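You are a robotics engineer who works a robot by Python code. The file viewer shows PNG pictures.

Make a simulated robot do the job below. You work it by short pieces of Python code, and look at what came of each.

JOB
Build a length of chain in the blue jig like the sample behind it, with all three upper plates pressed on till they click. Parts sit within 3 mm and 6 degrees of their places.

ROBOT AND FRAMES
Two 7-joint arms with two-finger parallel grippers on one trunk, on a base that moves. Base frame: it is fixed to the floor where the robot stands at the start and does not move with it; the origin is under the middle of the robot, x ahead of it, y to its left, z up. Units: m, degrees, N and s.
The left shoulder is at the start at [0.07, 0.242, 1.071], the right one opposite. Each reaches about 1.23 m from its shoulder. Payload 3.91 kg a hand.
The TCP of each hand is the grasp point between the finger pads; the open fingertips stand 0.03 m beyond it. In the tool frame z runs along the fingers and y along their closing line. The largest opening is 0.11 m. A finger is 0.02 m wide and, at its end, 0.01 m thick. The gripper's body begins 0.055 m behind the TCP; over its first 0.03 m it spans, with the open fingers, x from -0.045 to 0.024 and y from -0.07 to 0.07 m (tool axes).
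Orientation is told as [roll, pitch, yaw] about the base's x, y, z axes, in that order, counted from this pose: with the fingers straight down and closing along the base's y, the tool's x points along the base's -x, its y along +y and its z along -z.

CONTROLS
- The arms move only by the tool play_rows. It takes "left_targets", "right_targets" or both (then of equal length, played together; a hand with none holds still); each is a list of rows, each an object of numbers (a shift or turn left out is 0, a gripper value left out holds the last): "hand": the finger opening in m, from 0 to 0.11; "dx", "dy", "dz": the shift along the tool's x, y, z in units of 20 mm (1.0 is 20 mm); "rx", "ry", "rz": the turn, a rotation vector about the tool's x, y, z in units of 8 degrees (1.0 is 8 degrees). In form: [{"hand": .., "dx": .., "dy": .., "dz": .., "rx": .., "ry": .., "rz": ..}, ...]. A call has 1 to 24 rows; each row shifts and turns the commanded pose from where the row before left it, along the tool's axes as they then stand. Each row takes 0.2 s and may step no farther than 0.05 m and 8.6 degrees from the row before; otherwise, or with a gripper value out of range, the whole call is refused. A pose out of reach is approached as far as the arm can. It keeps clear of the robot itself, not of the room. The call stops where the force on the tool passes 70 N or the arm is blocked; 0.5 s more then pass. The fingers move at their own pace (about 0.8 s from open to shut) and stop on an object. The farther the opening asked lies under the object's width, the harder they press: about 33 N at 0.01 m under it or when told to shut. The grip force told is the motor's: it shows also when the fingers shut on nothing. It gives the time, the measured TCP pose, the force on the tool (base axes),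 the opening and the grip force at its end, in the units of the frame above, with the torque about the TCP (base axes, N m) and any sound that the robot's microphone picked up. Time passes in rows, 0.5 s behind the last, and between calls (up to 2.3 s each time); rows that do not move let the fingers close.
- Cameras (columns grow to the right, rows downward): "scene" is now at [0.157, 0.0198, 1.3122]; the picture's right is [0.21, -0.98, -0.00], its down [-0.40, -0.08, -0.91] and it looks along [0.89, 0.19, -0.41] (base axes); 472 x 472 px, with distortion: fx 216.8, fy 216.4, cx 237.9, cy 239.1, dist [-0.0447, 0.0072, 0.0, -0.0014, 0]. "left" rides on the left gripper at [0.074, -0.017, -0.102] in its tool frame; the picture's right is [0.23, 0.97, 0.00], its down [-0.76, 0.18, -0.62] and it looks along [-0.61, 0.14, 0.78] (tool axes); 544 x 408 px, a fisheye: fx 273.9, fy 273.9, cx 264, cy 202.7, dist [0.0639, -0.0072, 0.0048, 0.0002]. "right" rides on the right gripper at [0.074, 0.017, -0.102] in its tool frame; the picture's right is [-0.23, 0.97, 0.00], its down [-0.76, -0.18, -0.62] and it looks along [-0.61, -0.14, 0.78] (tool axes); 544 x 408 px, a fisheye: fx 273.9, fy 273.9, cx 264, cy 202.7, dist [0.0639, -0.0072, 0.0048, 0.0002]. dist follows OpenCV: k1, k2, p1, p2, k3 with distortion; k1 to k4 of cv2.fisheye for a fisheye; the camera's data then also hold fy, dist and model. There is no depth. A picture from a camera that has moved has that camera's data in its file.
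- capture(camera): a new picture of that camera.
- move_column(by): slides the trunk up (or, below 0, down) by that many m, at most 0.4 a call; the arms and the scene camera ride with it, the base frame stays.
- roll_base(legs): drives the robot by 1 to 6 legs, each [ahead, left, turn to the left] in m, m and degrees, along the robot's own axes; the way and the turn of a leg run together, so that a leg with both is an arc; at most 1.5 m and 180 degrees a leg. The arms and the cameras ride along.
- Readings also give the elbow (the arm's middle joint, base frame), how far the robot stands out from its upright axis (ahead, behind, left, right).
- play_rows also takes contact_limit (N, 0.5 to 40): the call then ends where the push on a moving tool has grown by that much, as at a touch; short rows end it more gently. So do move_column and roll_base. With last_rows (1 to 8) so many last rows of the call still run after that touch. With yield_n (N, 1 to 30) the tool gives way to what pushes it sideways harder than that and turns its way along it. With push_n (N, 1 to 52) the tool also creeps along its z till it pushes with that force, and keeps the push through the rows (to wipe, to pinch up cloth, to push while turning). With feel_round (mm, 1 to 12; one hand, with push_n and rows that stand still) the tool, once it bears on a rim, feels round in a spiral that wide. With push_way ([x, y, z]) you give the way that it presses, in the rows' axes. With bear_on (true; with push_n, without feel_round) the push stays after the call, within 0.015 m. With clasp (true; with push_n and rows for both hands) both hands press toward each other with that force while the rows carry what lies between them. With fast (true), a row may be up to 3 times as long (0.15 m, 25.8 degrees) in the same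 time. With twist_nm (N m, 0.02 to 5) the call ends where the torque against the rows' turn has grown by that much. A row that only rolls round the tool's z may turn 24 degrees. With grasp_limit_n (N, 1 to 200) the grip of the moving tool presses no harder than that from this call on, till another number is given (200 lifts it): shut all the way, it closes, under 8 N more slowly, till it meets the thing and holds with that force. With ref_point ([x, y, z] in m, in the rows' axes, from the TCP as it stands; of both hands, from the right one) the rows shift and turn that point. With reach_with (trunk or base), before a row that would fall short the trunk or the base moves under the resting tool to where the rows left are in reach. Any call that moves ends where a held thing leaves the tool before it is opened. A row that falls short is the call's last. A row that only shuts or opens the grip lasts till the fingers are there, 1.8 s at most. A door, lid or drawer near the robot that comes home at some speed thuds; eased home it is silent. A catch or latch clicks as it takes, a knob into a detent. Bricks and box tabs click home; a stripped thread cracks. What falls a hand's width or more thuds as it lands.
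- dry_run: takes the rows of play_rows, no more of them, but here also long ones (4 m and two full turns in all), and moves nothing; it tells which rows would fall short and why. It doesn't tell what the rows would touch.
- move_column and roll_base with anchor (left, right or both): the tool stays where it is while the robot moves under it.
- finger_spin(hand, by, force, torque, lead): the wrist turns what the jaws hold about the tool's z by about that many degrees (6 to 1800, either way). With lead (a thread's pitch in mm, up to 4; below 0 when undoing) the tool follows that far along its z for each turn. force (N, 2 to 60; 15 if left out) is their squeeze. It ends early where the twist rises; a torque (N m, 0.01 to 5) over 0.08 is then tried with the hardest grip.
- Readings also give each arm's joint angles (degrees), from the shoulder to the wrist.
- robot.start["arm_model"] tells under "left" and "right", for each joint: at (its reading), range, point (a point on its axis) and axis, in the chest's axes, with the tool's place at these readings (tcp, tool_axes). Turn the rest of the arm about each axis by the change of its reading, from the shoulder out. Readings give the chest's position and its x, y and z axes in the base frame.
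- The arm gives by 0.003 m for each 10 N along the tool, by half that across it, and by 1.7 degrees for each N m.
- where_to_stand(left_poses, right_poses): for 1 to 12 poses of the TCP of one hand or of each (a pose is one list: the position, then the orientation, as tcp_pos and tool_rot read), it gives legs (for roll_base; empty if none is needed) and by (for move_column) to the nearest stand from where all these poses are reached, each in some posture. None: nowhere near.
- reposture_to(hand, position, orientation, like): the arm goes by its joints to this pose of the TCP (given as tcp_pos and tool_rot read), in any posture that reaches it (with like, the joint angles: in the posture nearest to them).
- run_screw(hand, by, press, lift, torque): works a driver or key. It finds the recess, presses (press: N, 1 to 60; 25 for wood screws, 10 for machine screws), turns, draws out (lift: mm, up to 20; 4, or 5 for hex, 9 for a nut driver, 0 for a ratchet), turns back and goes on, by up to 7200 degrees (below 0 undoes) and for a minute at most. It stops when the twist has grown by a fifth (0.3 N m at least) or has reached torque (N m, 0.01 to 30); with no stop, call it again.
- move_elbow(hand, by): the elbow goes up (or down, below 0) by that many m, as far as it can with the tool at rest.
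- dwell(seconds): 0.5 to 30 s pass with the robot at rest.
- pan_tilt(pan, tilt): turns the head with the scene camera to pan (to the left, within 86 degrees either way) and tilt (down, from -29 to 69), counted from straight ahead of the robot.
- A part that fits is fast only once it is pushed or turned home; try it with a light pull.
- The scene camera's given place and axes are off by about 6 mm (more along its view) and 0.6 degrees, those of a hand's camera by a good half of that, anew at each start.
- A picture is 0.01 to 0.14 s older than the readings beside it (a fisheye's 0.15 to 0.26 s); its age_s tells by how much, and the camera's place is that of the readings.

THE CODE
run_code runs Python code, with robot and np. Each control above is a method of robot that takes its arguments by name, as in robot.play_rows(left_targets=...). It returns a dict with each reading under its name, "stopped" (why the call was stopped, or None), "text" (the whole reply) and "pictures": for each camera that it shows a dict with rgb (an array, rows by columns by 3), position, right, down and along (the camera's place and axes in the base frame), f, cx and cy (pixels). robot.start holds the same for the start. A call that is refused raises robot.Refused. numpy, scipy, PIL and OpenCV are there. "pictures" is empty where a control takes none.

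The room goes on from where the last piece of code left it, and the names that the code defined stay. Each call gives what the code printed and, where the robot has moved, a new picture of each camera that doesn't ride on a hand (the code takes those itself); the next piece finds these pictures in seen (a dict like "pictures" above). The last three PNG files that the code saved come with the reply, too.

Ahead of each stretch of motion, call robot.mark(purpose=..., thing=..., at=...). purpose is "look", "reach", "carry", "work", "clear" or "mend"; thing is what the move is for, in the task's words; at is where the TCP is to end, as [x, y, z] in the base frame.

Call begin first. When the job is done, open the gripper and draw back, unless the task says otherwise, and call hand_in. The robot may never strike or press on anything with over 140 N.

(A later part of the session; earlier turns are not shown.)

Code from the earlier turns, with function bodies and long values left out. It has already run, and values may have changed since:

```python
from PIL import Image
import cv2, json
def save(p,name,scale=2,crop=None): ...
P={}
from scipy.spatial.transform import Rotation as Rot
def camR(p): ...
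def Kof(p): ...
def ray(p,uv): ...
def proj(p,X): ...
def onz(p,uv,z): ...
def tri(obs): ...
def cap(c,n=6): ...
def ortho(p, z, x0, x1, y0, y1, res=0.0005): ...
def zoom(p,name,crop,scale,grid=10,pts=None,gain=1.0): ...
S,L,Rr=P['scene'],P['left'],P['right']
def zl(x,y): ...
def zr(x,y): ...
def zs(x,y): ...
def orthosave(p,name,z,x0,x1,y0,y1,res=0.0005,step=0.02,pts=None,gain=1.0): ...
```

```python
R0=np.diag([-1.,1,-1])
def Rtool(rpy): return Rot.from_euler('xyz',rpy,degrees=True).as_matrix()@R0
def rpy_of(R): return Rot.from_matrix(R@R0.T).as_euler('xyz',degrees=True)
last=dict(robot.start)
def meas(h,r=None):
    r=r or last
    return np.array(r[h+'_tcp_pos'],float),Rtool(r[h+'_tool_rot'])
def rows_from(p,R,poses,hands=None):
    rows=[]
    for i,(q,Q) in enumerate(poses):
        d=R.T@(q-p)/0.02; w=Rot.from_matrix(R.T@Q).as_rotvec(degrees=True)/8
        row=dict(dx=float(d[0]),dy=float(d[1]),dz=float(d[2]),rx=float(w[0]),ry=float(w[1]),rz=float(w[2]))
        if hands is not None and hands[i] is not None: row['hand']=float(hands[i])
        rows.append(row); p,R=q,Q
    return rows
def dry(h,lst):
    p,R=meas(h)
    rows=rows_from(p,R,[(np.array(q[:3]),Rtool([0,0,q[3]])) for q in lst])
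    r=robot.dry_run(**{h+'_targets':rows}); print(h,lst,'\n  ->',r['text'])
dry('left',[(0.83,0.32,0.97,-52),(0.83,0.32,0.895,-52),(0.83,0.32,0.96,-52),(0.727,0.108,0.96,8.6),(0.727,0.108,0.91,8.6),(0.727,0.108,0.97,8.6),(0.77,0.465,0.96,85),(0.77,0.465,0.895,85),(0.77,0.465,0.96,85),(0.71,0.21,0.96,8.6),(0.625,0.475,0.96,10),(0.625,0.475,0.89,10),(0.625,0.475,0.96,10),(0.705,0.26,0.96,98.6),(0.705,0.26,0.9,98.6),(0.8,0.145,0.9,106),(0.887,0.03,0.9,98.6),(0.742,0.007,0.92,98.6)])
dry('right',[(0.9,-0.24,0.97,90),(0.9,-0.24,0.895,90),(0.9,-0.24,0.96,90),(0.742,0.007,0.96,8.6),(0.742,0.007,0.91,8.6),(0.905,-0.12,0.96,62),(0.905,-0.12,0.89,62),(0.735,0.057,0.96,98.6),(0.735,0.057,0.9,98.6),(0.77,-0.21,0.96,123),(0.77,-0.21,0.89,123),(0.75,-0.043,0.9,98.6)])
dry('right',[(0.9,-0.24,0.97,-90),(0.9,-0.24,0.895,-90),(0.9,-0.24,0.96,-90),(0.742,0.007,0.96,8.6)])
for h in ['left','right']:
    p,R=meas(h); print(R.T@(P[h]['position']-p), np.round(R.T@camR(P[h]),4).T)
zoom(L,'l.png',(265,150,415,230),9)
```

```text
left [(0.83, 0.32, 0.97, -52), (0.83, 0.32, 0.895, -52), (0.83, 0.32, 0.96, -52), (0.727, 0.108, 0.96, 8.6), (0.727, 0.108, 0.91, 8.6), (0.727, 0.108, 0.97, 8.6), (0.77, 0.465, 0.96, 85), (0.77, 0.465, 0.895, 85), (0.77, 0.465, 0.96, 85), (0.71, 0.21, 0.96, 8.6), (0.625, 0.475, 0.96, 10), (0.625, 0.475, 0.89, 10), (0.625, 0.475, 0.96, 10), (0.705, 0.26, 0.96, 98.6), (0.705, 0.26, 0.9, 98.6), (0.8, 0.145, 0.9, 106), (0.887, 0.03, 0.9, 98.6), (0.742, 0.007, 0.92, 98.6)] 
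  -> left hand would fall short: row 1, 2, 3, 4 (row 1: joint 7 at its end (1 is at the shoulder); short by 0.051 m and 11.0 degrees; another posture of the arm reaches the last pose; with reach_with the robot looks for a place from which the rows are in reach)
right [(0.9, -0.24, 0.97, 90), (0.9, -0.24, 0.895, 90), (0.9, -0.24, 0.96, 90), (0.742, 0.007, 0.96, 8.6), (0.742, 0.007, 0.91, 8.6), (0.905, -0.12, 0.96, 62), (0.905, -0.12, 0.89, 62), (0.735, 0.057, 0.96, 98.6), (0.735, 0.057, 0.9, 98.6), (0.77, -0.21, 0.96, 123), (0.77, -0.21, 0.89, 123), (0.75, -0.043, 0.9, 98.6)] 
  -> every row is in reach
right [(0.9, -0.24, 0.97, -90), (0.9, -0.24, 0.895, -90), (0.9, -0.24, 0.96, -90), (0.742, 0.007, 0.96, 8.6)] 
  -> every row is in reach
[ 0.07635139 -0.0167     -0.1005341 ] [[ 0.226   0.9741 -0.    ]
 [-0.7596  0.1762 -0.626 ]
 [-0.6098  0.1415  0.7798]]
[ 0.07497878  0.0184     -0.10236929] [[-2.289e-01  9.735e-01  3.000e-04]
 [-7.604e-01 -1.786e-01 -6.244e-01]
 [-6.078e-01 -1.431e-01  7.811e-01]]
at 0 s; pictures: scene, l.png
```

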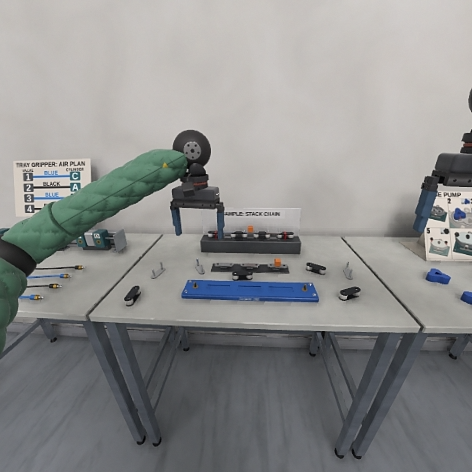

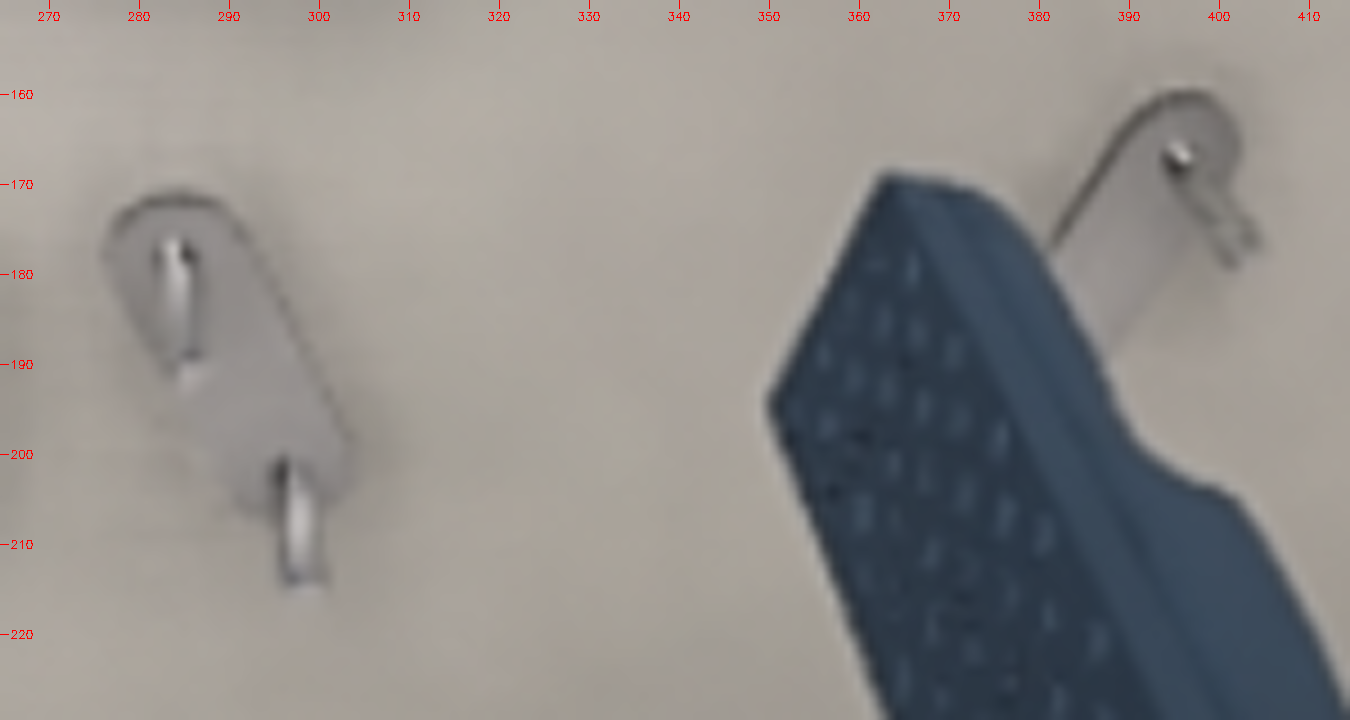

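```python
a=onz(L,[(284,178),(297.3,202)],0.862); print(a,a.mean(0),np.linalg.norm(a[1]-a[0]),np.degrees(np.arctan2(*(a[1]-a[0])[[1,0]])))
print(tri([(L,(298.3,215)),(S,(196.7,258))]))
dry('left',[(0.83,0.32,0.97,128),(0.83,0.32,0.895,128),(0.83,0.32,0.96,128),(0.727,0.108,0.96,188.6),(0.727,0.108,0.91,188.6),(0.727,0.108,0.97,188.6),(0.77,0.465,0.96,85),(0.77,0.465,0.895,85),(0.77,0.465,0.96,85),(0.71,0.21,0.96,8.6)])
from scipy.spatial.transform import Slerp
from scipy.interpolate import PchipInterpolator
cmd={h:meas(h) for h in ['left','right']}
LOG=[]
def show(r,h):
    print('t',r.get('clock'),'stopped:',r['stopped'],'| pos',r[h+'_tcp_pos'],'rot',r[h+'_tool_rot'],'F',r[h+'_wrist_force'],'M',r[h+'_moment'],'w',r[h+'_grip_width'],'gf',r[h+'_grip_force'])
    ex={k:v for k,v in r.items() if k not in robot.start and k not in('pictures',)}
    if ex: print('   ',ex)
def plan(p0,Rs,wps,vmax=0.04,wmax=8.0,nmin=2,ease=True):
    # wps: list of (pos, R); smooth flowing path through them
    Ps=np.array([p0]+[np.array(w[0],float) for w in wps]); Qs=[Rs]+[w[1] for w in wps]
    E=np.array([rpy_of(Q) for Q in Qs]); E[:,2]=np.degrees(np.unwrap(np.radians(E[:,2])))
    seg=[max(np.linalg.norm(Ps[i+1]-Ps[i])/vmax,np.linalg.norm(E[i+1]-E[i])/wmax,1e-3) for i in range(len(wps))]
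    s=np.r_[0,np.cumsum(seg)]
    f=PchipInterpolator(s,np.c_[Ps,E]); sd=np.linspace(0,s[-1],600); D=f(sd)
    c=np.r_[0,np.cumsum(np.maximum(np.linalg.norm(np.diff(D[:,:3],axis=0),axis=1)/vmax,np.linalg.norm(np.diff(D[:,3:],axis=0),axis=1)/wmax)+1e-9)]
    n=nmin
    while True:
        v=np.ones(n)
        if ease and n>=3: v[0]=0.5; v[-1]=0.4
        if ease and n>=6: v[-2]=0.8
        if v.sum()>=c[-1]: break
        n+=1
    t=np.cumsum(v)/v.sum()*c[-1]; X=f(np.interp(t,c,sd))
    return [(x[:3],Rtool(x[3:])) for x in X]
def go(h,wps,hand=None,hand_from=0,vmax=0.04,wmax=8.0,nmin=2,still=0,ease=True,frm=None,**kw):
    global last
    p,R=frm or cmd[h]
    W=[(np.array(w[:3],float),Rtool([0,0,w[3]] if len(w)==4 else w[3:6])) for w in wps]
    poses=plan(p,R,W,vmax,wmax,nmin,ease)
    poses+= [poses[-1]]*still
    hs=[hand if i>=hand_from else None for i in range(len(poses))]
    rows=rows_from(p,R,poses,hs)
    assert len(rows)<=24,len(rows)
    r=robot.play_rows(**{h+'_targets':rows},**kw); last=r; LOG.append({k:v for k,v in r.items() if k!='pictures'})
    cmd[h]=poses[-1] if r['stopped'] is None and 'push_n' not in kw and 'yield_n' not in kw else meas(h,r)
    show(r,h); print('    rows',len(rows),'aim',np.round(poses[-1][0],4),np.round(rpy_of(poses[-1][1]),2))
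    return r
def grip(h,w,n=1,**kw):
    global last
    r=robot.play_rows(**{h+'_targets':[{'hand':w}]*n},**kw); last=r; LOG.append({k:v for k,v in r.items() if k!='pictures'}); show(r,h); return r
V={}
def look(h,name,n=5):
    p=cap(h,n); p['tcp'],p['R']=meas(h); p['cmd']=cmd[h]; p['hand']=h; p['w']=last[h+'_grip_width']; V[name]=p
    return p
for h,n in(('left','l0'),('right','r0')):
    p=P[h]; p['tcp'],p['R']=meas(h); p['cmd']=cmd[h]; p['hand']=h; p['w']=0.11; V[n]=p
print([ (np.round(q,3),np.round(rpy_of(Q),1)) for q,Q in plan(*cmd['left'],[(np.array([0.83,0.32,0.975]),Rtool([0,0,127]))])])
```

```text
[[0.8103054  0.30529158 0.862     ]
 [0.85025176 0.33893995 0.862     ]] [0.83027858 0.32211577 0.862     ] 0.052229539691794766 40.10873215346254
(array([0.84848176, 0.33414151, 0.89783206]), [array([-1.4,  0.2]), array([-0.6,  0.1])])
left [(0.83, 0.32, 0.97, 128), (0.83, 0.32, 0.895, 128), (0.83, 0.32, 0.96, 128), (0.727, 0.108, 0.96, 188.6), (0.727, 0.108, 0.91, 188.6), (0.727, 0.108, 0.97, 188.6), (0.77, 0.465, 0.96, 85), (0.77, 0.465, 0.895, 85), (0.77, 0.465, 0.96, 85), (0.71, 0.21, 0.96, 8.6)] 
  -> every row is in reach
[(array([0.675, 0.243, 1.105]), array([-0. ,  0.2,  3.8])), (array([0.685, 0.248, 1.097]), array([ 0. ,  0.2, 11.4])), (array([0.694, 0.252, 1.089]), array([ 0. ,  0.2, 19. ])), (array([0.704, 0.257, 1.081]), array([ 0. ,  0.2, 26.6])), (array([0.713, 0.262, 1.073]), array([ 0. ,  0.1, 34.2])), (array([0.723, 0.267, 1.065]), array([-0. ,  0.1, 41.8])), (array([0.732, 0.271, 1.057]), array([-0. ,  0.1, 49.4])), (array([0.742, 0.276, 1.049]), array([-0. ,  0.1, 57. ])), (array([0.752, 0.281, 1.041]), array([ 0. ,  0.1, 64.6])), (array([0.761, 0.286, 1.033]), array([-0. ,  0.1, 72.2])), (array([0.771, 0.29 , 1.025]), array([ 0. ,  0.1, 79.9])),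 (array([0.78 , 0.295, 1.017]), array([ 0. ,  0.1, 87.5])), (array([0.79 , 0.3  , 1.009]), array([ 0. ,  0.1, 95.1])), (array([0.799, 0.305, 1.001]), array([  0. ,   0. , 102.7])), (array([0.809, 0.31 , 0.993]), array([  0. ,   0. , 110.3])), (array([0.819, 0.314, 0.985]), array([  0. ,   0. , 117.9])), (array([0.826, 0.318, 0.978]), array([  0.,   0., 124.])), (array([0.83 , 0.32 , 0.975]), array([  0.,   0., 127.]))]
at 0 s; pictures: scene
```

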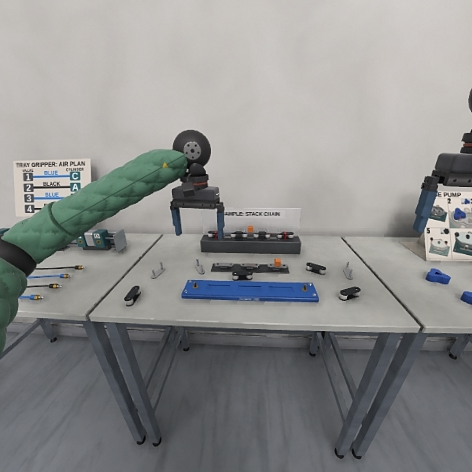

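```python
robot.mark(purpose='reach',thing='first lower plate with pins',at=[0.830,0.321,0.900])
r=go('left',[(0.830,0.321,0.955,130)],hand=0.08)
print(r['text'])
p=look('left','l1')
print(p['R'].T@(p['position']-p['tcp']), np.round(p['R'].T@camR(p),4).T)
save(p,'l.png',2.4)
```

```text
t 4.7 stopped: None | pos [0.8294, 0.3219, 0.9574] rot [-0.1, -0.1, 129.9] F [-0.3, 0.3, 0.2] M [0.03, 0.02, 0.0] w 0.0799 gf 0.1
    {"left joints allow a turn about the tool's z of": [160.0, -180.0]}
    rows 18 aim [0.83  0.321 0.955] [  0.   0. 130.]
clock: 4.7
left_tcp_pos: [0.8294, 0.3219, 0.9574]
left_tool_rot: [-0.1, -0.1, 129.9]
left_wrist_force: [-0.3, 0.3, 0.2]
left_moment: [0.03, 0.02, 0.0]
left_grip_width: 0.0799
left_grip_force: 0.1
left_joint angles: [95.3, 51.2, -88.5, 95.1, -86.6, 95.0, -6.0]
left_elbow: [0.436, 0.643, 1.107]
right_tcp_pos: [0.5751, -0.2823, 1.1976]
right_tool_rot: [0.0, 0.1, 0.0]
right_wrist_force: [0.4, -0.6, 0.2]
right_moment: [0.02, -0.01, 0.0]
right_grip_width: 0.1102
right_grip_force: 0.0
right_joint angles: [104.8, 58.3, -67.9, 119.4, 115.5, -115.2, 68.3]
right_elbow: [0.368, -0.6873, 1.1676]
left joints allow a turn about the tool's z of: [160.0, -180.0]
trunk travel left (down, up): [-0.516, 0.424]
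robot x, y, heading: [0.0017, -0.0012, -0.1]
stands out: [0.915, 0.27, 0.726, 0.776]
chest position: [0.01, 0.0, 1.0711]
chest axes: [[1.0, 0.0, -0.0091], [0.0, 1.0, 0.0001], [0.0091, -0.0001, 1.0]]
head pan, tilt: [12.0, 23.7]
[ 0.07344756 -0.01604488 -0.09990049] [[ 0.2282  0.9736 -0.0018]
 [-0.7619  0.1774 -0.6229]
 [-0.6061  0.1435  0.7823]]
at 5 s; pictures: scene, l.png
```

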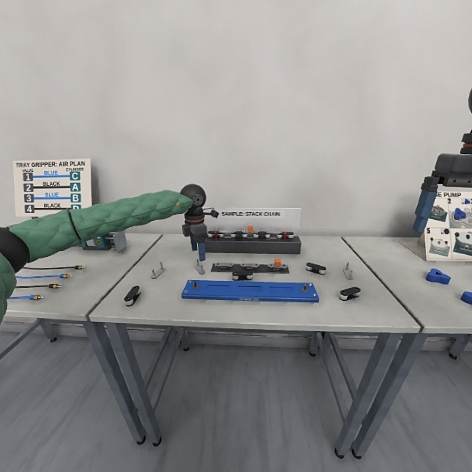

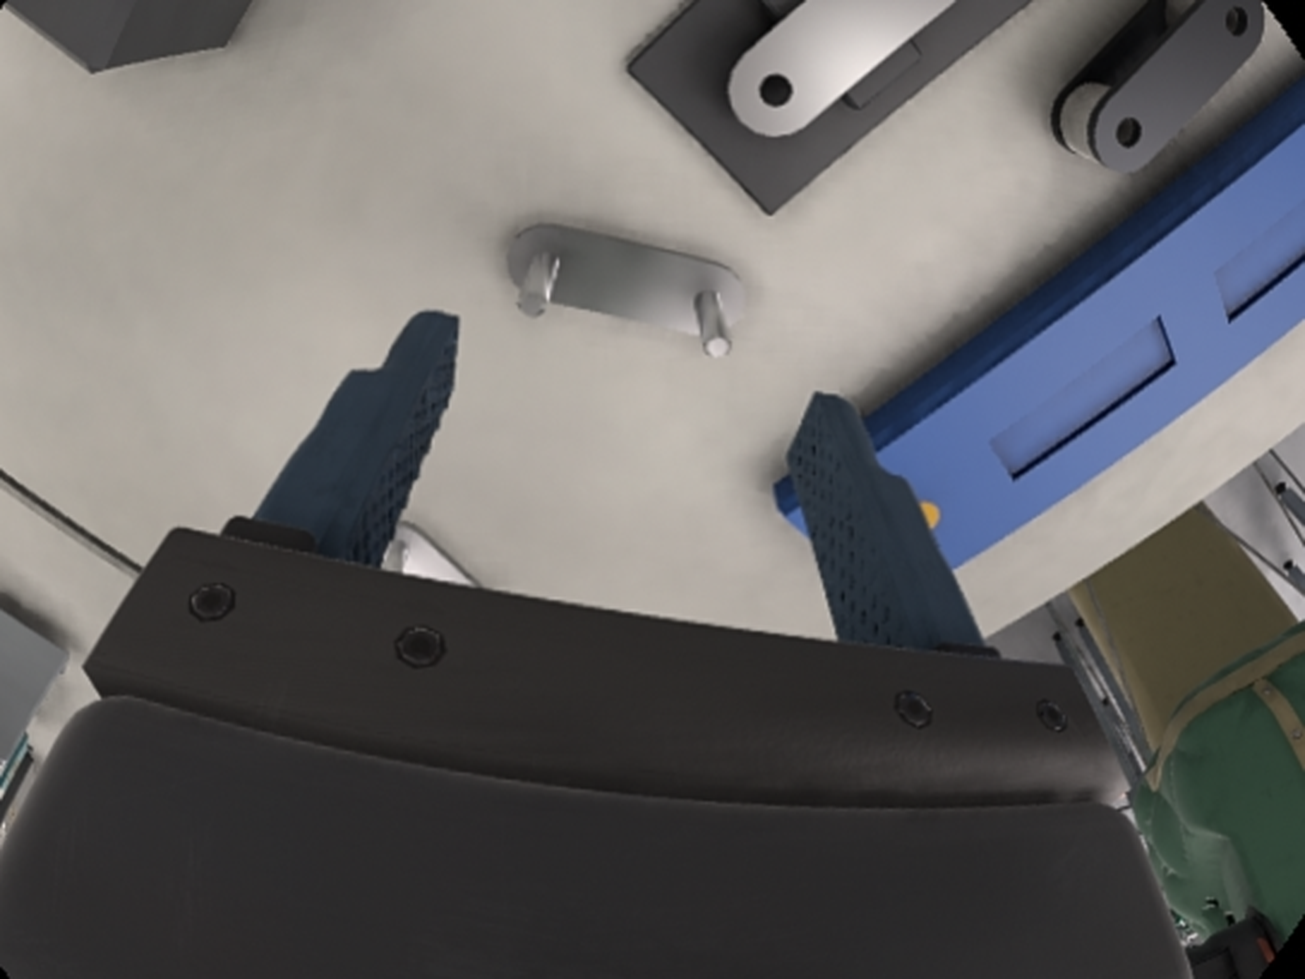

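```python
for c in ['right','left','scene']:
    q=robot.capture(camera=c)['pictures'][c]; print(c,q['position'],q['right'],q['down'],q['along'])
print(P['right']['position'],P['right']['along'])
zoom(p,'l.png',(195,75,325,160),10)
zoom(p,'l2.png',(250,0,544,220),4.6,20)
```

```text
right [ 0.5015 -0.2662  1.2997] [2.279e-01 9.737e-01 9.000e-04] [ 0.7623 -0.179   0.622 ] [ 0.6058 -0.1411 -0.783 ]
left [0.8888 0.2756 1.0572] [-6.005e-01 -7.996e-01 -3.000e-04] [-0.625   0.4692  0.6239] [-0.4987  0.3748 -0.7815]
scene [0.1576 0.0201 1.3126] [ 0.2073 -0.9783 -0.002 ] [-0.4019 -0.0833 -0.9119] [ 0.8919  0.1898 -0.4104]
[ 0.5012 -0.2669  1.3003] [ 0.6064 -0.1431 -0.7821]
at 5 s; pictures: l.png, l2.png
```

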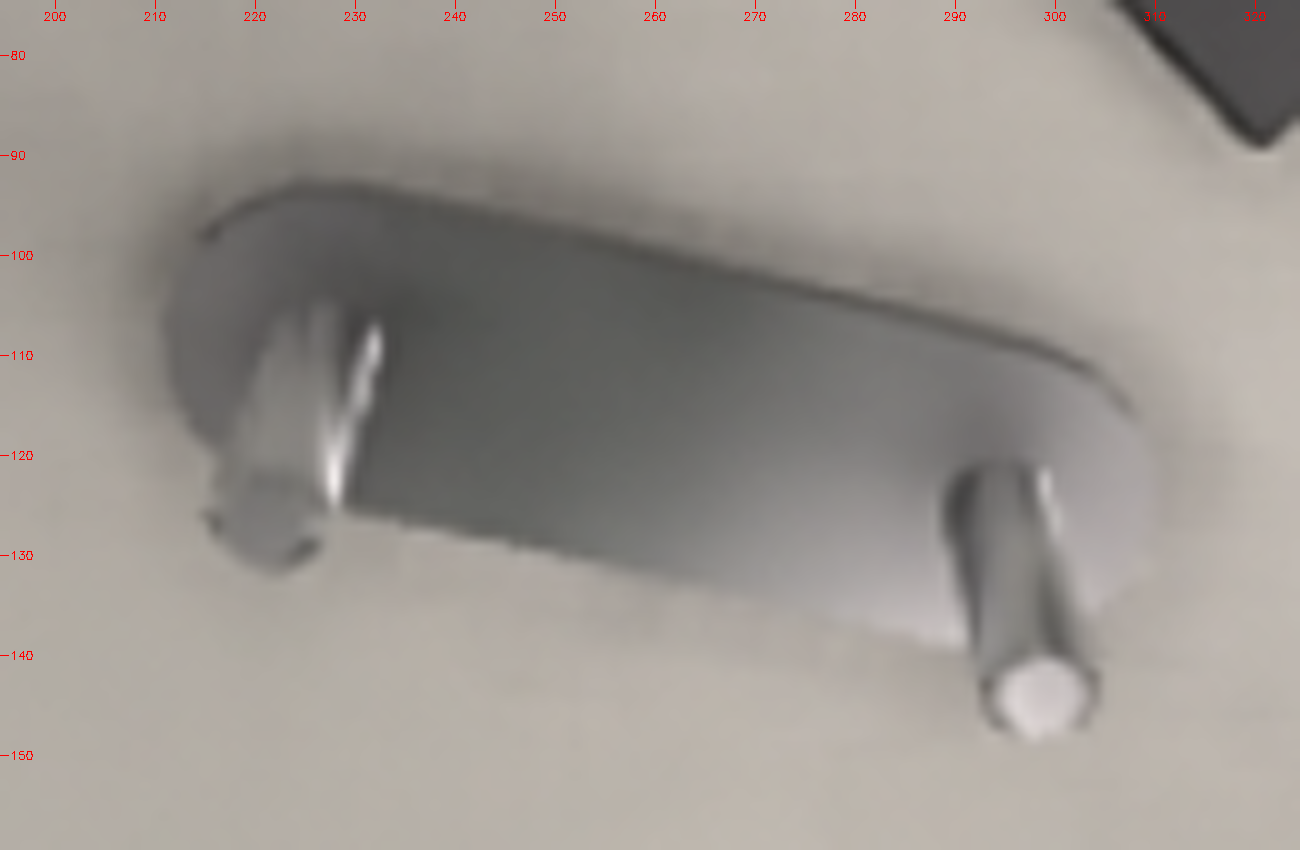

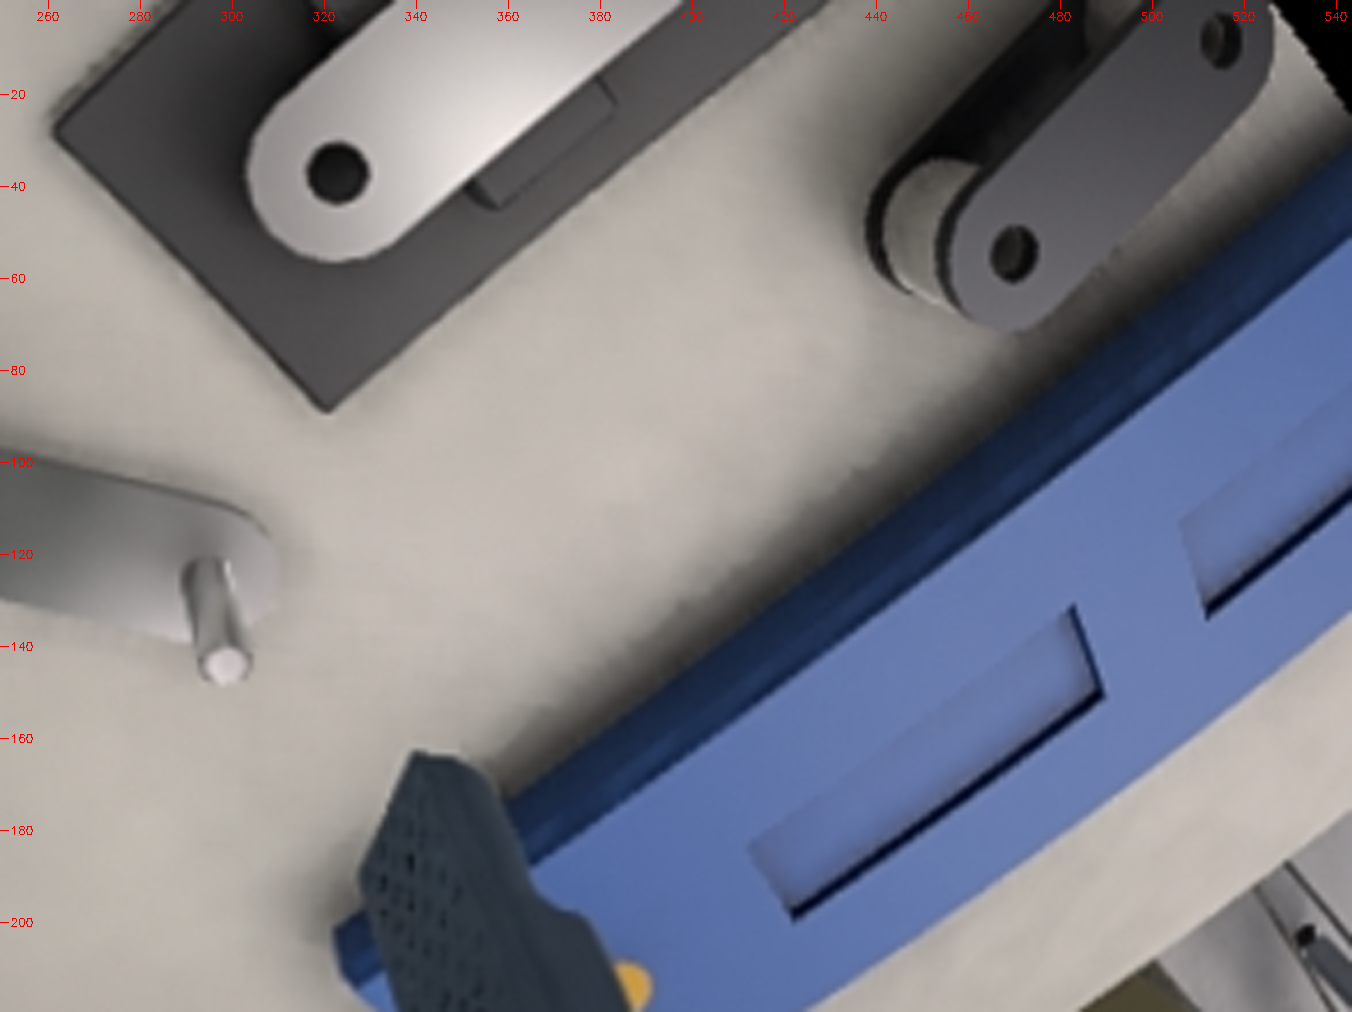

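```python
src=r'''
from scipy.ndimage import map_coordinates, gaussian_filter
PAR={};PRI={};OBS={}
def par(n,v,s,reset=True):
    if reset or n not in PAR: PAR[n]=float(v)
    PRI[n]=(float(v),float(s))
class Acc:
    def __init__(s,d): s.d=d; s.k=set()
    def __getitem__(s,k): s.k.add(k); return s.d[k]
def rz(a):
    a=np.radians(a);c,s=np.cos(a),np.sin(a);return np.array([[c,-s,0],[s,c,0],[0,0,1]])
def rv(w): return cv2.Rodrigues(np.radians(np.array(w,float)))[0]
def mkmount(sg):
    a=np.radians(13.2);t=np.radians(38.6)
    right=np.array([sg*np.sin(a),np.cos(a),0]);al=np.array([-np.sin(t)*np.cos(a),sg*np.sin(t)*np.sin(a),np.cos(t)])
    return np.array([0.074,-sg*0.0172,-0.102]),np.array([right,np.cross(al,right),al]).T
MNT={'left':mkmount(1),'right':mkmount(-1)}
def g3(P,n): return np.array([P[n+'x'],P[n+'y'],P[n+'z']])
def addview(n):
    for a in 'xyz': par(n+'.t'+a,0,0.0005); par(n+'.r'+a,0,0.07)
    v=V[n]; v['Rc']=camR(v)
    if v['hand']!='scene':
        OBS[(n,'tcp')]=lambda P,n=n:np.r_[(toolpose(P,n)[0]-V[n]['tcp'])/0.0012,np.degrees(cv2.Rodrigues(toolpose(P,n)[1]@V[n]['R'].T)[0].ravel())/0.12]
def nomcam(P,n):
    v=V[n]; return v['position']+g3(P,n+'.t'), rv(g3(P,n+'.r'))@v['Rc']
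def toolpose(P,n):
    c,Rc=nomcam(P,n); t,Rm=MNT[V[n]['hand']]; R=Rc@Rm.T; return c-R@t,R
def cam(P,n):
    v=V[n];h=v['hand'];c,Rc=nomcam(P,n)
    return c+Rc@g3(P,h+'.t'),Rc@rv(g3(P,h+'.r'))
def CV(n):
    c,R=cam(PAR,n); q=dict(V[n]); q['position']=c; q['right'],q['down'],q['along']=R.T; return q
def pj(P,n,X):
    c,R=cam(P,n);p=V[n]; c=(np.atleast_2d(X)-c)@R; fs=1+P[p['hand']+'.f']
    if p['model']=='fisheye':
        r=np.hypot(c[:,0],c[:,1])+1e-12; th=np.arctan2(r,c[:,2]); k=p['dist']; t2=th*th
        td=fs*th*(1+t2*(k[0]+t2*(k[1]+t2*(k[2]+k[3]*t2))))/r
        return np.c_[p['f']*td*c[:,0]+p['cx'],p['fy']*td*c[:,1]+p['cy']]
    x=c[:,0]/c[:,2];y=c[:,1]/c[:,2];r2=x*x+y*y;k1,k2,p1,p2,k3=p['dist'];m=1+k1*r2+k2*r2**2
    return np.c_[fs*p['f']*(x*m+2*p1*x*y+p2*(r2+2*x*x))+p['cx'],fs*p['fy']*(y*m+p1*(r2+2*y*y)+2*p2*x*y)+p['cy']]
HELD=set()
def addobj(o,x,y,a,z=0,sz=1e-6,s=0.01,sa=10,held=False,st=1e-4):
    par(o+'.x',x,s);par(o+'.y',y,s);par(o+'.a',a,sa);par(o+'.z',z,sz)
    if held: HELD.add(o); par(o+'.tu',0,st); par(o+'.tv',0,st)
def W(P,n,o,X):
    X=np.atleast_2d(np.array(X,float))
    if o=='tool':
        t,R=toolpose(P,n); return X@R.T+t
    if o=='world': return X
    if o in HELD:
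        Y=X@(rz(P[o+'.a'])@rv([P[o+'.tu'],P[o+'.tv'],0])).T+g3(P,o+'.')
        t,R=toolpose(P,n); return Y@(R@R0).T+t
    return X@rz(P[o+'.a']).T+g3(P,o+'.')+[0,0,P['zt']]
def ptobs(n,o,key,fn,uv,s=0.4):
    uv=np.array(uv,float); OBS[(n,o,key)]=lambda P:(pj(P,n,W(P,n,o,fn(P)))[0]-uv)/s
def freept(name,lst,s=0.4):
    if name+'.x' not in PAR:
        X=tri([(CV(n),uv) for n,uv in lst])[0]
        for a,x in zip('xyz',X): par(name+'.'+a,x,0.05)
    for n,uv in lst: ptobs(n,'world',name,lambda P:g3(P,name+'.'),uv,s)
def circ(fn,a0=0,a1=360,N=24):
    t=np.radians(np.linspace(a0,a1,N,endpoint=(a1-a0<360)))
    def f(P,e=0):
        u,v,z,r=fn(P); return np.c_[u+r*np.cos(t+e),v+r*np.sin(t+e),np.full(N,z)]
    return f
def line(fn,t0=0.1,t1=0.9,N=20):
    t=np.linspace(t0,t1,N)[:,None]
    def f(P,e=0):
        a,b=fn(P); a=np.array(a);b=np.array(b); return a+(t+e)*(b-a)
    return f
EDG={}
def handmask(n,grow=3):
    v=V[n];m=np.zeros(v['rgb'].shape[:2],np.uint8)
    if v['hand']=='scene': return m
    w=v['w']/2
    boxes=[((-.045,.026),(-.075,.075),(-.085,-.055))]
    for s in(1,-1): boxes+=[((-.0105,.0105),(s*w,s*(w+.011)),(-.055,.030)),((-.0105,.0105),(s*w,s*(w+.017)),(-.055,.002))]
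    for bx,by,bz in boxes:
        X=np.array([[x,y,z] for x in np.linspace(*bx,4) for y in np.linspace(*by,7) for z in np.linspace(*bz,4)])
        uv=pj(PAR,n,W(PAR,n,'tool',X)); cv2.fillConvexPoly(m,cv2.convexHull(np.round(uv).astype(np.int32)),1)
    return cv2.dilate(m,np.ones((2*grow+1,)*2,np.uint8))
def edgeobs(n,o,key,f,rng=2.5,pol=0,s=0.3,neff=4,thr=3,mask=True,chan=None):
    v=V[n]; X=W(PAR,n,o,f(PAR)); uv=pj(PAR,n,X); t=pj(PAR,n,W(PAR,n,o,f(PAR,1e-3)))-uv
    t/=np.linalg.norm(t,axis=1)[:,None]; nr=np.c_[-t[:,1],t[:,0]]   # outward for CCW curves seen from above
    d=np.arange(-rng-1,rng+1.01,0.25); im=v['rgb'].astype(float); H_,W_=im.shape[:2]
    if mask and 'mask' not in v: v['mask']=handmask(n)
    idx=[];pts=[]
    for i in range(len(uv)):
        u0,v0=uv[i]
        if not(3<u0<W_-4 and 3<v0<H_-4): continue
        if np.hypot(u0-v['cx'],v0-v['cy'])>322: continue
        if mask and v['mask'][int(round(v0)),int(round(u0))]: continue
        pr=0
        for e in(-.7,0,.7):
            q=uv[i]+d[:,None]*nr[i]+e*t[i]
            pr=pr+cv2.remap(v['rgb'].astype(np.float32) if 'f32' not in v else v['f32'],q[None,:,0].astype(np.float32),q[None,:,1].astype(np.float32),cv2.INTER_CUBIC)[0]/3
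            if 'f32' not in v: v['f32']=v['rgb'].astype(np.float32)
        g=(pr[6:]-pr[:-6])/1.5; dd=d[3:-3]
        gl=g@np.array(chan if chan is not None else [.3,.55,.15])
        sc=np.linalg.norm(g,axis=1)/1.7 if pol==0 and chan is None else (abs(gl) if pol==0 else pol*gl)
        k=np.argmax(sc)
        if k==0 or k==len(sc)-1 or sc[k]<thr: continue
        off=dd[k]+0.25*0.5*(sc[k-1]-sc[k+1])/(sc[k-1]-2*sc[k]+sc[k+1]-1e-9)
        idx.append(i);pts.append(uv[i]+off*nr[i])
    OBS.pop((n,o,key),None);EDG[(n,o,key)]=(f,np.zeros((0,2)))
    if len(idx)<3: return
    pts=np.array(pts);N=nr[idx];wgt=np.sqrt(neff/max(len(uv),neff))/s
    def res(P):
        e=((pj(P,n,W(P,n,o,f(P)[idx]))-pts)*N).sum(1)
        return wgt*np.sign(e)*0.6*np.sqrt(np.log1p((e/0.6)**2))
    OBS[(n,o,key)]=res;EDG[(n,o,key)]=(f,pts)
def solve(it=6,only=None,verbose=False):
    global COV
    names=[k for k in PAR if only is None or any(k.startswith(o) for o in only)];ix={k:i for i,k in enumerate(names)}
    sg=np.array([PRI[k][1] for k in names]);mu=np.array([PRI[k][0] for k in names])
    for _ in range(it):
        x=np.array([PAR[k] for k in names]);Hs=np.eye(len(x));g=(x-mu)/sg
        for key,fn in OBS.items():
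            a=Acc(PAR);r=fn(a);ks=[k for k in a.k if k in ix]
            if not ks: continue
            J=np.zeros((len(r),len(ks)))
            for j,k in enumerate(ks):
                o=PAR[k];PAR[k]=o+PRI[k][1]*1e-4;J[:,j]=(fn(PAR)-r)/1e-4;PAR[k]=o
            ii=[ix[k] for k in ks];Hs[np.ix_(ii,ii)]+=J.T@J;g[ii]+=J.T@r
        dx=-np.linalg.solve(Hs,g)
        def cost(x):
            for k,val in zip(names,x): PAR[k]=float(val)
            return sum((fn(PAR)**2).sum() for fn in OBS.values())+(((x-mu)/sg)**2).sum()
        best=min([(cost(x+al*dx*sg),al) for al in(0,.25,.5,.75,1)]);cost(x+best[1]*dx*sg)
        if best[1]==0: break
    COV=dict(zip(names,np.sqrt(np.diag(np.linalg.inv(Hs)))*sg))
    bad=sorted([((fn(PAR)**2).sum(),k) for k,fn in OBS.items()],key=lambda a:-a[0])[:6]
    print('cost %.1f groups %d worst'%(best[0],len(OBS)),[(round(float(a),1),k) for a,k in bad])
def pr(*pre):
    for q in pre:
        out=[]
        for k in PAR:
            if k==q or (q.endswith('.') and k.startswith(q)):
                m=1 if (k.endswith('.a') or '.r' in k[-3:-1] or k[-3:] in('.tu','.tv')) and not k.startswith('d.') else 1000
                out.append('%s %.2f(%.2f)'%(k,PAR[k]*m,COV.get(k,0)*m))
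        print('  '.join(out))
def overlay(n,name,crop=(0,0,544,300),scale=2.5,extra=[],gain=1.0):
    x0,y0,x1,y1=crop;a=V[n]['rgb'][y0:y1,x0:x1]
    if gain!=1.0: a=(255*(a/255.)**(1/gain)).astype(np.uint8)
    im=cv2.resize(a,None,fx=scale,fy=scale,interpolation=cv2.INTER_CUBIC)
    def T(uv): return np.round(((uv-[x0,y0]+.5)*scale-.5)*16).astype(np.int32)
    for (m,o,key),(f,pts) in EDG.items():
        if m!=n: continue
        cv2.polylines(im,[T(pj(PAR,n,W(PAR,n,o,f(PAR))))],False,(0,255,0),1,cv2.LINE_AA,4)
        for q in T(pts): cv2.circle(im,tuple(int(a) for a in q),20,(255,0,0),-1,cv2.LINE_AA,4)
    for o,f in extra: cv2.polylines(im,[T(pj(PAR,n,W(PAR,n,o,f(PAR))))],False,(255,255,0),1,cv2.LINE_AA,4)
    Image.fromarray(im).save(name)
def drop(n,o=None,key=None):
    for D in(OBS,EDG):
        for k in list(D):
            if len(k)==3 and k[0]==n and (o is None or k[1]==o) and (key is None or k[2].startswith(key)): del D[k]
'''
exec(src)
S['hand']='scene';V['s0']=S
for h,st,sr in(('left',.003,.35),('right',.003,.35),('scene',.007,.6)):
    for a in 'xyz': par(h+'.t'+a,0,st);par(h+'.r'+a,0,sr)
    par(h+'.f',0,0.002)
for n in V: addview(n)
par('zt',0.859,0.01)
for k,v,s in [('p',.0508,.002),('R',.012,.002),('t',.003,.001),('pr',.004,.001),('ph',.031,.005),('ptr',.003,.001),('lh',.022,.004),('lhr',.0045,.001),('lR',.012,.002),('uh',.017,.004),('uhr',.0042,.001),('jh',.016,.004),('pl',.038,.002),('pw',.013,.002),('pd',.003,.002),('jl',.21,.01),('jw',.04,.005),('bu',.2,.01),('bv',.027,.005),('dr',.009,.002),('fx',.01,.001),('fy',0,.001),('fz',.03,.001)]: par('d.'+k,v,s)
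addobj('J',0.727,0.108,98.6)   # u to the left, v toward the robot
addobj('U1',0.856,0.229,98.6);addobj('U2',0.872,0.13,98.6);addobj('U3',0.887,0.03,98.6)
addobj('LB',0.801,0.146,106);addobj('LA',0.625,0.47,10);addobj('LC',0.9,-0.115,65);addobj('LD',0.765,-0.21,122)
addobj('PB',0.830,0.321,40);addobj('PA',0.775,0.468,-5);addobj('PC',0.9,-0.24,0)
def z1(x,y): return (250+x/4.6-.5,y/4.6-.5)
uh=lambda s:(lambda P:[s*P['d.p']/2,0,P['d.uh']]); lh=lambda s:(lambda P:[s*P['d.p']/2,0,P['d.lh']])
ptop=lambda s:(lambda P:[s*P['d.p']/2,0,P['d.ph']]); pbase=lambda s:(lambda P:[s*P['d.p']/2,0,P['d.t']])
pc=lambda i,su,sv:(lambda P:[2*i*P['d.p']+su*P['d.pl'],sv*P['d.pw'],P['d.jh']])
bolt=lambda su,sv:(lambda P:[su*P['d.bu'],sv*P['d.bv'],P['d.jh']+.002]); disc=lambda s:(lambda P:[s*3.5*P['d.p'],0,P['d.jh']])
for o,k,f,l in [('U1','h+',uh(1),[('l0',zl(985,605)),('r0',zr(1155,515)),('s0',zs(307,706)),('l1',z1(338,173))]),
 ('U1','h-',uh(-1),[('l0',zl(854,597)),('r0',zr(1072,546)),('s0',zs(450,708))]),
 ('U2','h+',uh(1),[('l0',zl(731,589)),('r0',zr(988,576)),('s0',zs(586,710))]),
 ('U2','h-',uh(-1),[('l0',zl(608,582)),('r0',zr(895,607)),('s0',zs(733,712))]),
 ('U3','h+',uh(1),[('s0',zs(888,712))]),('U3','h-',uh(-1),[('s0',zs(1035,720))]),
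 ('LB','h+',lh(1),[('l0',zl(778,440)),('r0',zr(1058,432)),('s0',zs(498,806)),('l1',z1(1014,253))]),
 ('LB','h-',lh(-1),[('r0',zr(960,476)),('l1',z1(1221,41))]),
 ('LC','h+',lh(1),[('l0',zl(201,573)),('r0',zr(482,758))]),('LC','h-',lh(-1),[('l0',zl(108,518)),('r0',zr(376,745))]),
 ('LD','h+',lh(1),[('r0',zr(247,474)),('s0',(343.5,291.8))]),('LD','h-',lh(-1),[('r0',zr(134,556)),('s0',(355.8,288.5))]),
 ('PB','t+',ptop(1),[('l1',(221.3,126.3))]),('PB','t-',ptop(-1),[('l1',(298.7,144.2))]),
 ('PB','b+',pbase(1),[('l0',(297.3,202)),('l1',(227.2,108.7))]),('PB','b-',pbase(-1),[('l0',(284,178)),('l1',(294.6,125))]),
 ('J','c1+-',pc(1,1,-1),[('l1',z1(748,848)),('l0',zl(1050,269)),('r0',zr(1226,238))]),
 ('J','c1++',pc(1,1,1),[('l1',z1(792,922)),('l0',zl(1056,194)),('r0',zr(1227,184))]),
 ('J','c1-+',pc(1,-1,1),[('l1',z1(1106,696)),('l0',zl(809,181))]),
 ('J','c1--',pc(1,-1,-1),[('l1',z1(1074,603)),('l0',zl(808,258))]),
 ('J','c0+-',pc(0,1,-1),[('l1',z1(1178,522)),('l0',zl(730,256)),('r0',zr(1046,292))]),
 ('J','c0++',pc(0,1,1),[('l1',z1(1207,620)),('l0',zl(727,180)),('r0',zr(1046,236))]),
 ('J','c-1-+',pc(-1,-1,1),[('l0',zl(254,195))]),('J','c-1--',pc(-1,-1,-1),[('l0',zl(269,263)),('r0',zr(659,411))]),
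 ('J','c-1+-',pc(-1,1,-1),[('r0',zr(836,356))]),('J','c-1++',pc(-1,1,1),[('r0',zr(834,298))]),
 ('J','d+',disc(1),[('l0',zl(1173,244)),('s0',(194.8,285.8))]),('J','d-',disc(-1),[('l0',zl(179,236)),('s0',(304.3,288.8))]),
 ]:
    for n,uv in l: ptobs(n,o,k,f,uv,0.7 if k[0] in 'cb' else 0.4)
freept('matNL',[('l0',zl(1055,522)),('r0',zr(1179,434)),('s0',zs(230,790)),('l1',z1(328,413))],0.7)
freept('matFL',[('l0',zl(1043,641)),('l1',z1(52,131))],0.7)
solve();pr('left.','right.','scene.','zt','d.','J.','PB.','matNL.','matFL.','U1.','U2.','LB.')
zoom(V['l1'],'a.png',(130,115,230,245),7,gain=1.6);zoom(V['l1'],'b.png',(310,150,410,280),7,gain=1.6)
Image.fromarray(np.hstack([np.array(Image.open('a.png')),np.array(Image.open('b.png'))])).save('c.png')
import os;os.remove('a.png');os.remove('b.png')
print(pj(PAR,'l1',W(PAR,'l1','tool',[[.01,-.04,.03],[-.01,-.04,.03],[.01,.04,.03],[-.01,.04,.03]])))
```

```text
cost 44.3 groups 69 worst [(4.8, ('l0', 'tcp')), (4.6, ('l1', 'tcp')), (2.2, ('l1', 'J', 'c1+-')), (1.6, ('l0', 'LC', 'h-')), (1.6, ('l0', 'LC', 'h+')), (1.6, ('l0', 'J', 'd+'))]
left.tx 1.43(0.95)  left.rx -0.17(0.20)  left.ty -0.30(1.82)  left.ry -0.28(0.17)  left.tz 1.03(1.94)  left.rz -0.11(0.18)  left.f -0.11(1.85)
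right.tx 3.47(2.40)  right.rx -0.26(0.23)  right.ty 1.74(2.33)  right.ry 0.01(0.22)  right.tz 0.58(2.38)  right.rz 0.10(0.18)  right.f 0.60(1.92)
scene.tx -1.54(4.83)  scene.rx -0.02(0.33)  scene.ty 0.09(4.54)  scene.ry -0.13(0.34)  scene.tz -2.18(3.28)  scene.rz 0.33(0.21)  scene.f -0.13(1.97)
zt 861.22(2.94)
d.p 50.90(0.22)  d.R 12.00(2.00)  d.t 2.66(0.91)  d.pr 4.00(1.00)  d.ph 35.07(1.26)  d.ptr 3.00(1.00)  d.lh 22.20(1.23)  d.lhr 4.50(1.00)  d.lR 12.00(2.00)  d.uh 17.06(1.25)  d.uhr 4.20(1.00)  d.jh 18.90(1.20)  d.pl 37.99(0.25)  d.pw 12.39(0.22)  d.pd 3.00(2.00)  d.jl 210.00(10.00)  d.jw 40.00(5.00)  d.bu 200.00(10.00)  d.bv 27.00(5.00)  d.dr 9.00(2.00)  d.fx 10.00(1.00)  d.fy 0.00(1.00)  d.fz 30.00(1.00)
J.x 726.46(0.91)  J.y 109.04(0.96)  J.a 98.65(0.23)  J.z 0.00(0.00)
PB.x 830.90(0.78)  PB.y 321.43(0.65)  PB.a 38.72(0.45)  PB.z -0.00(0.00)
matNL.x 822.58(0.86)  matNL.y 274.71(0.73)  matNL.z 862.38(3.03)
matFL.x 881.33(0.97)  matFL.y 283.60(0.84)  matFL.z 862.35(3.49)
U1.x 859.46(0.94)  U1.y 230.19(0.76)  U1.a 98.64(0.94)  U1.z -0.00(0.00)
U2.x 874.47(1.25)  U2.y 131.23(1.05)  U2.a 98.64(1.02)  U2.z 0.00(0.00)
LB.x 803.68(0.95)  LB.y 146.12(0.93)  LB.a 105.79(0.52)  LB.z -0.00(0.00)
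[[192.30851954 130.24765428]
 [189.28971078 162.31824045]
 [336.46491018 160.57700293]
 [324.16539127 188.74561014]]
at 5 s; pictures: c.png
```

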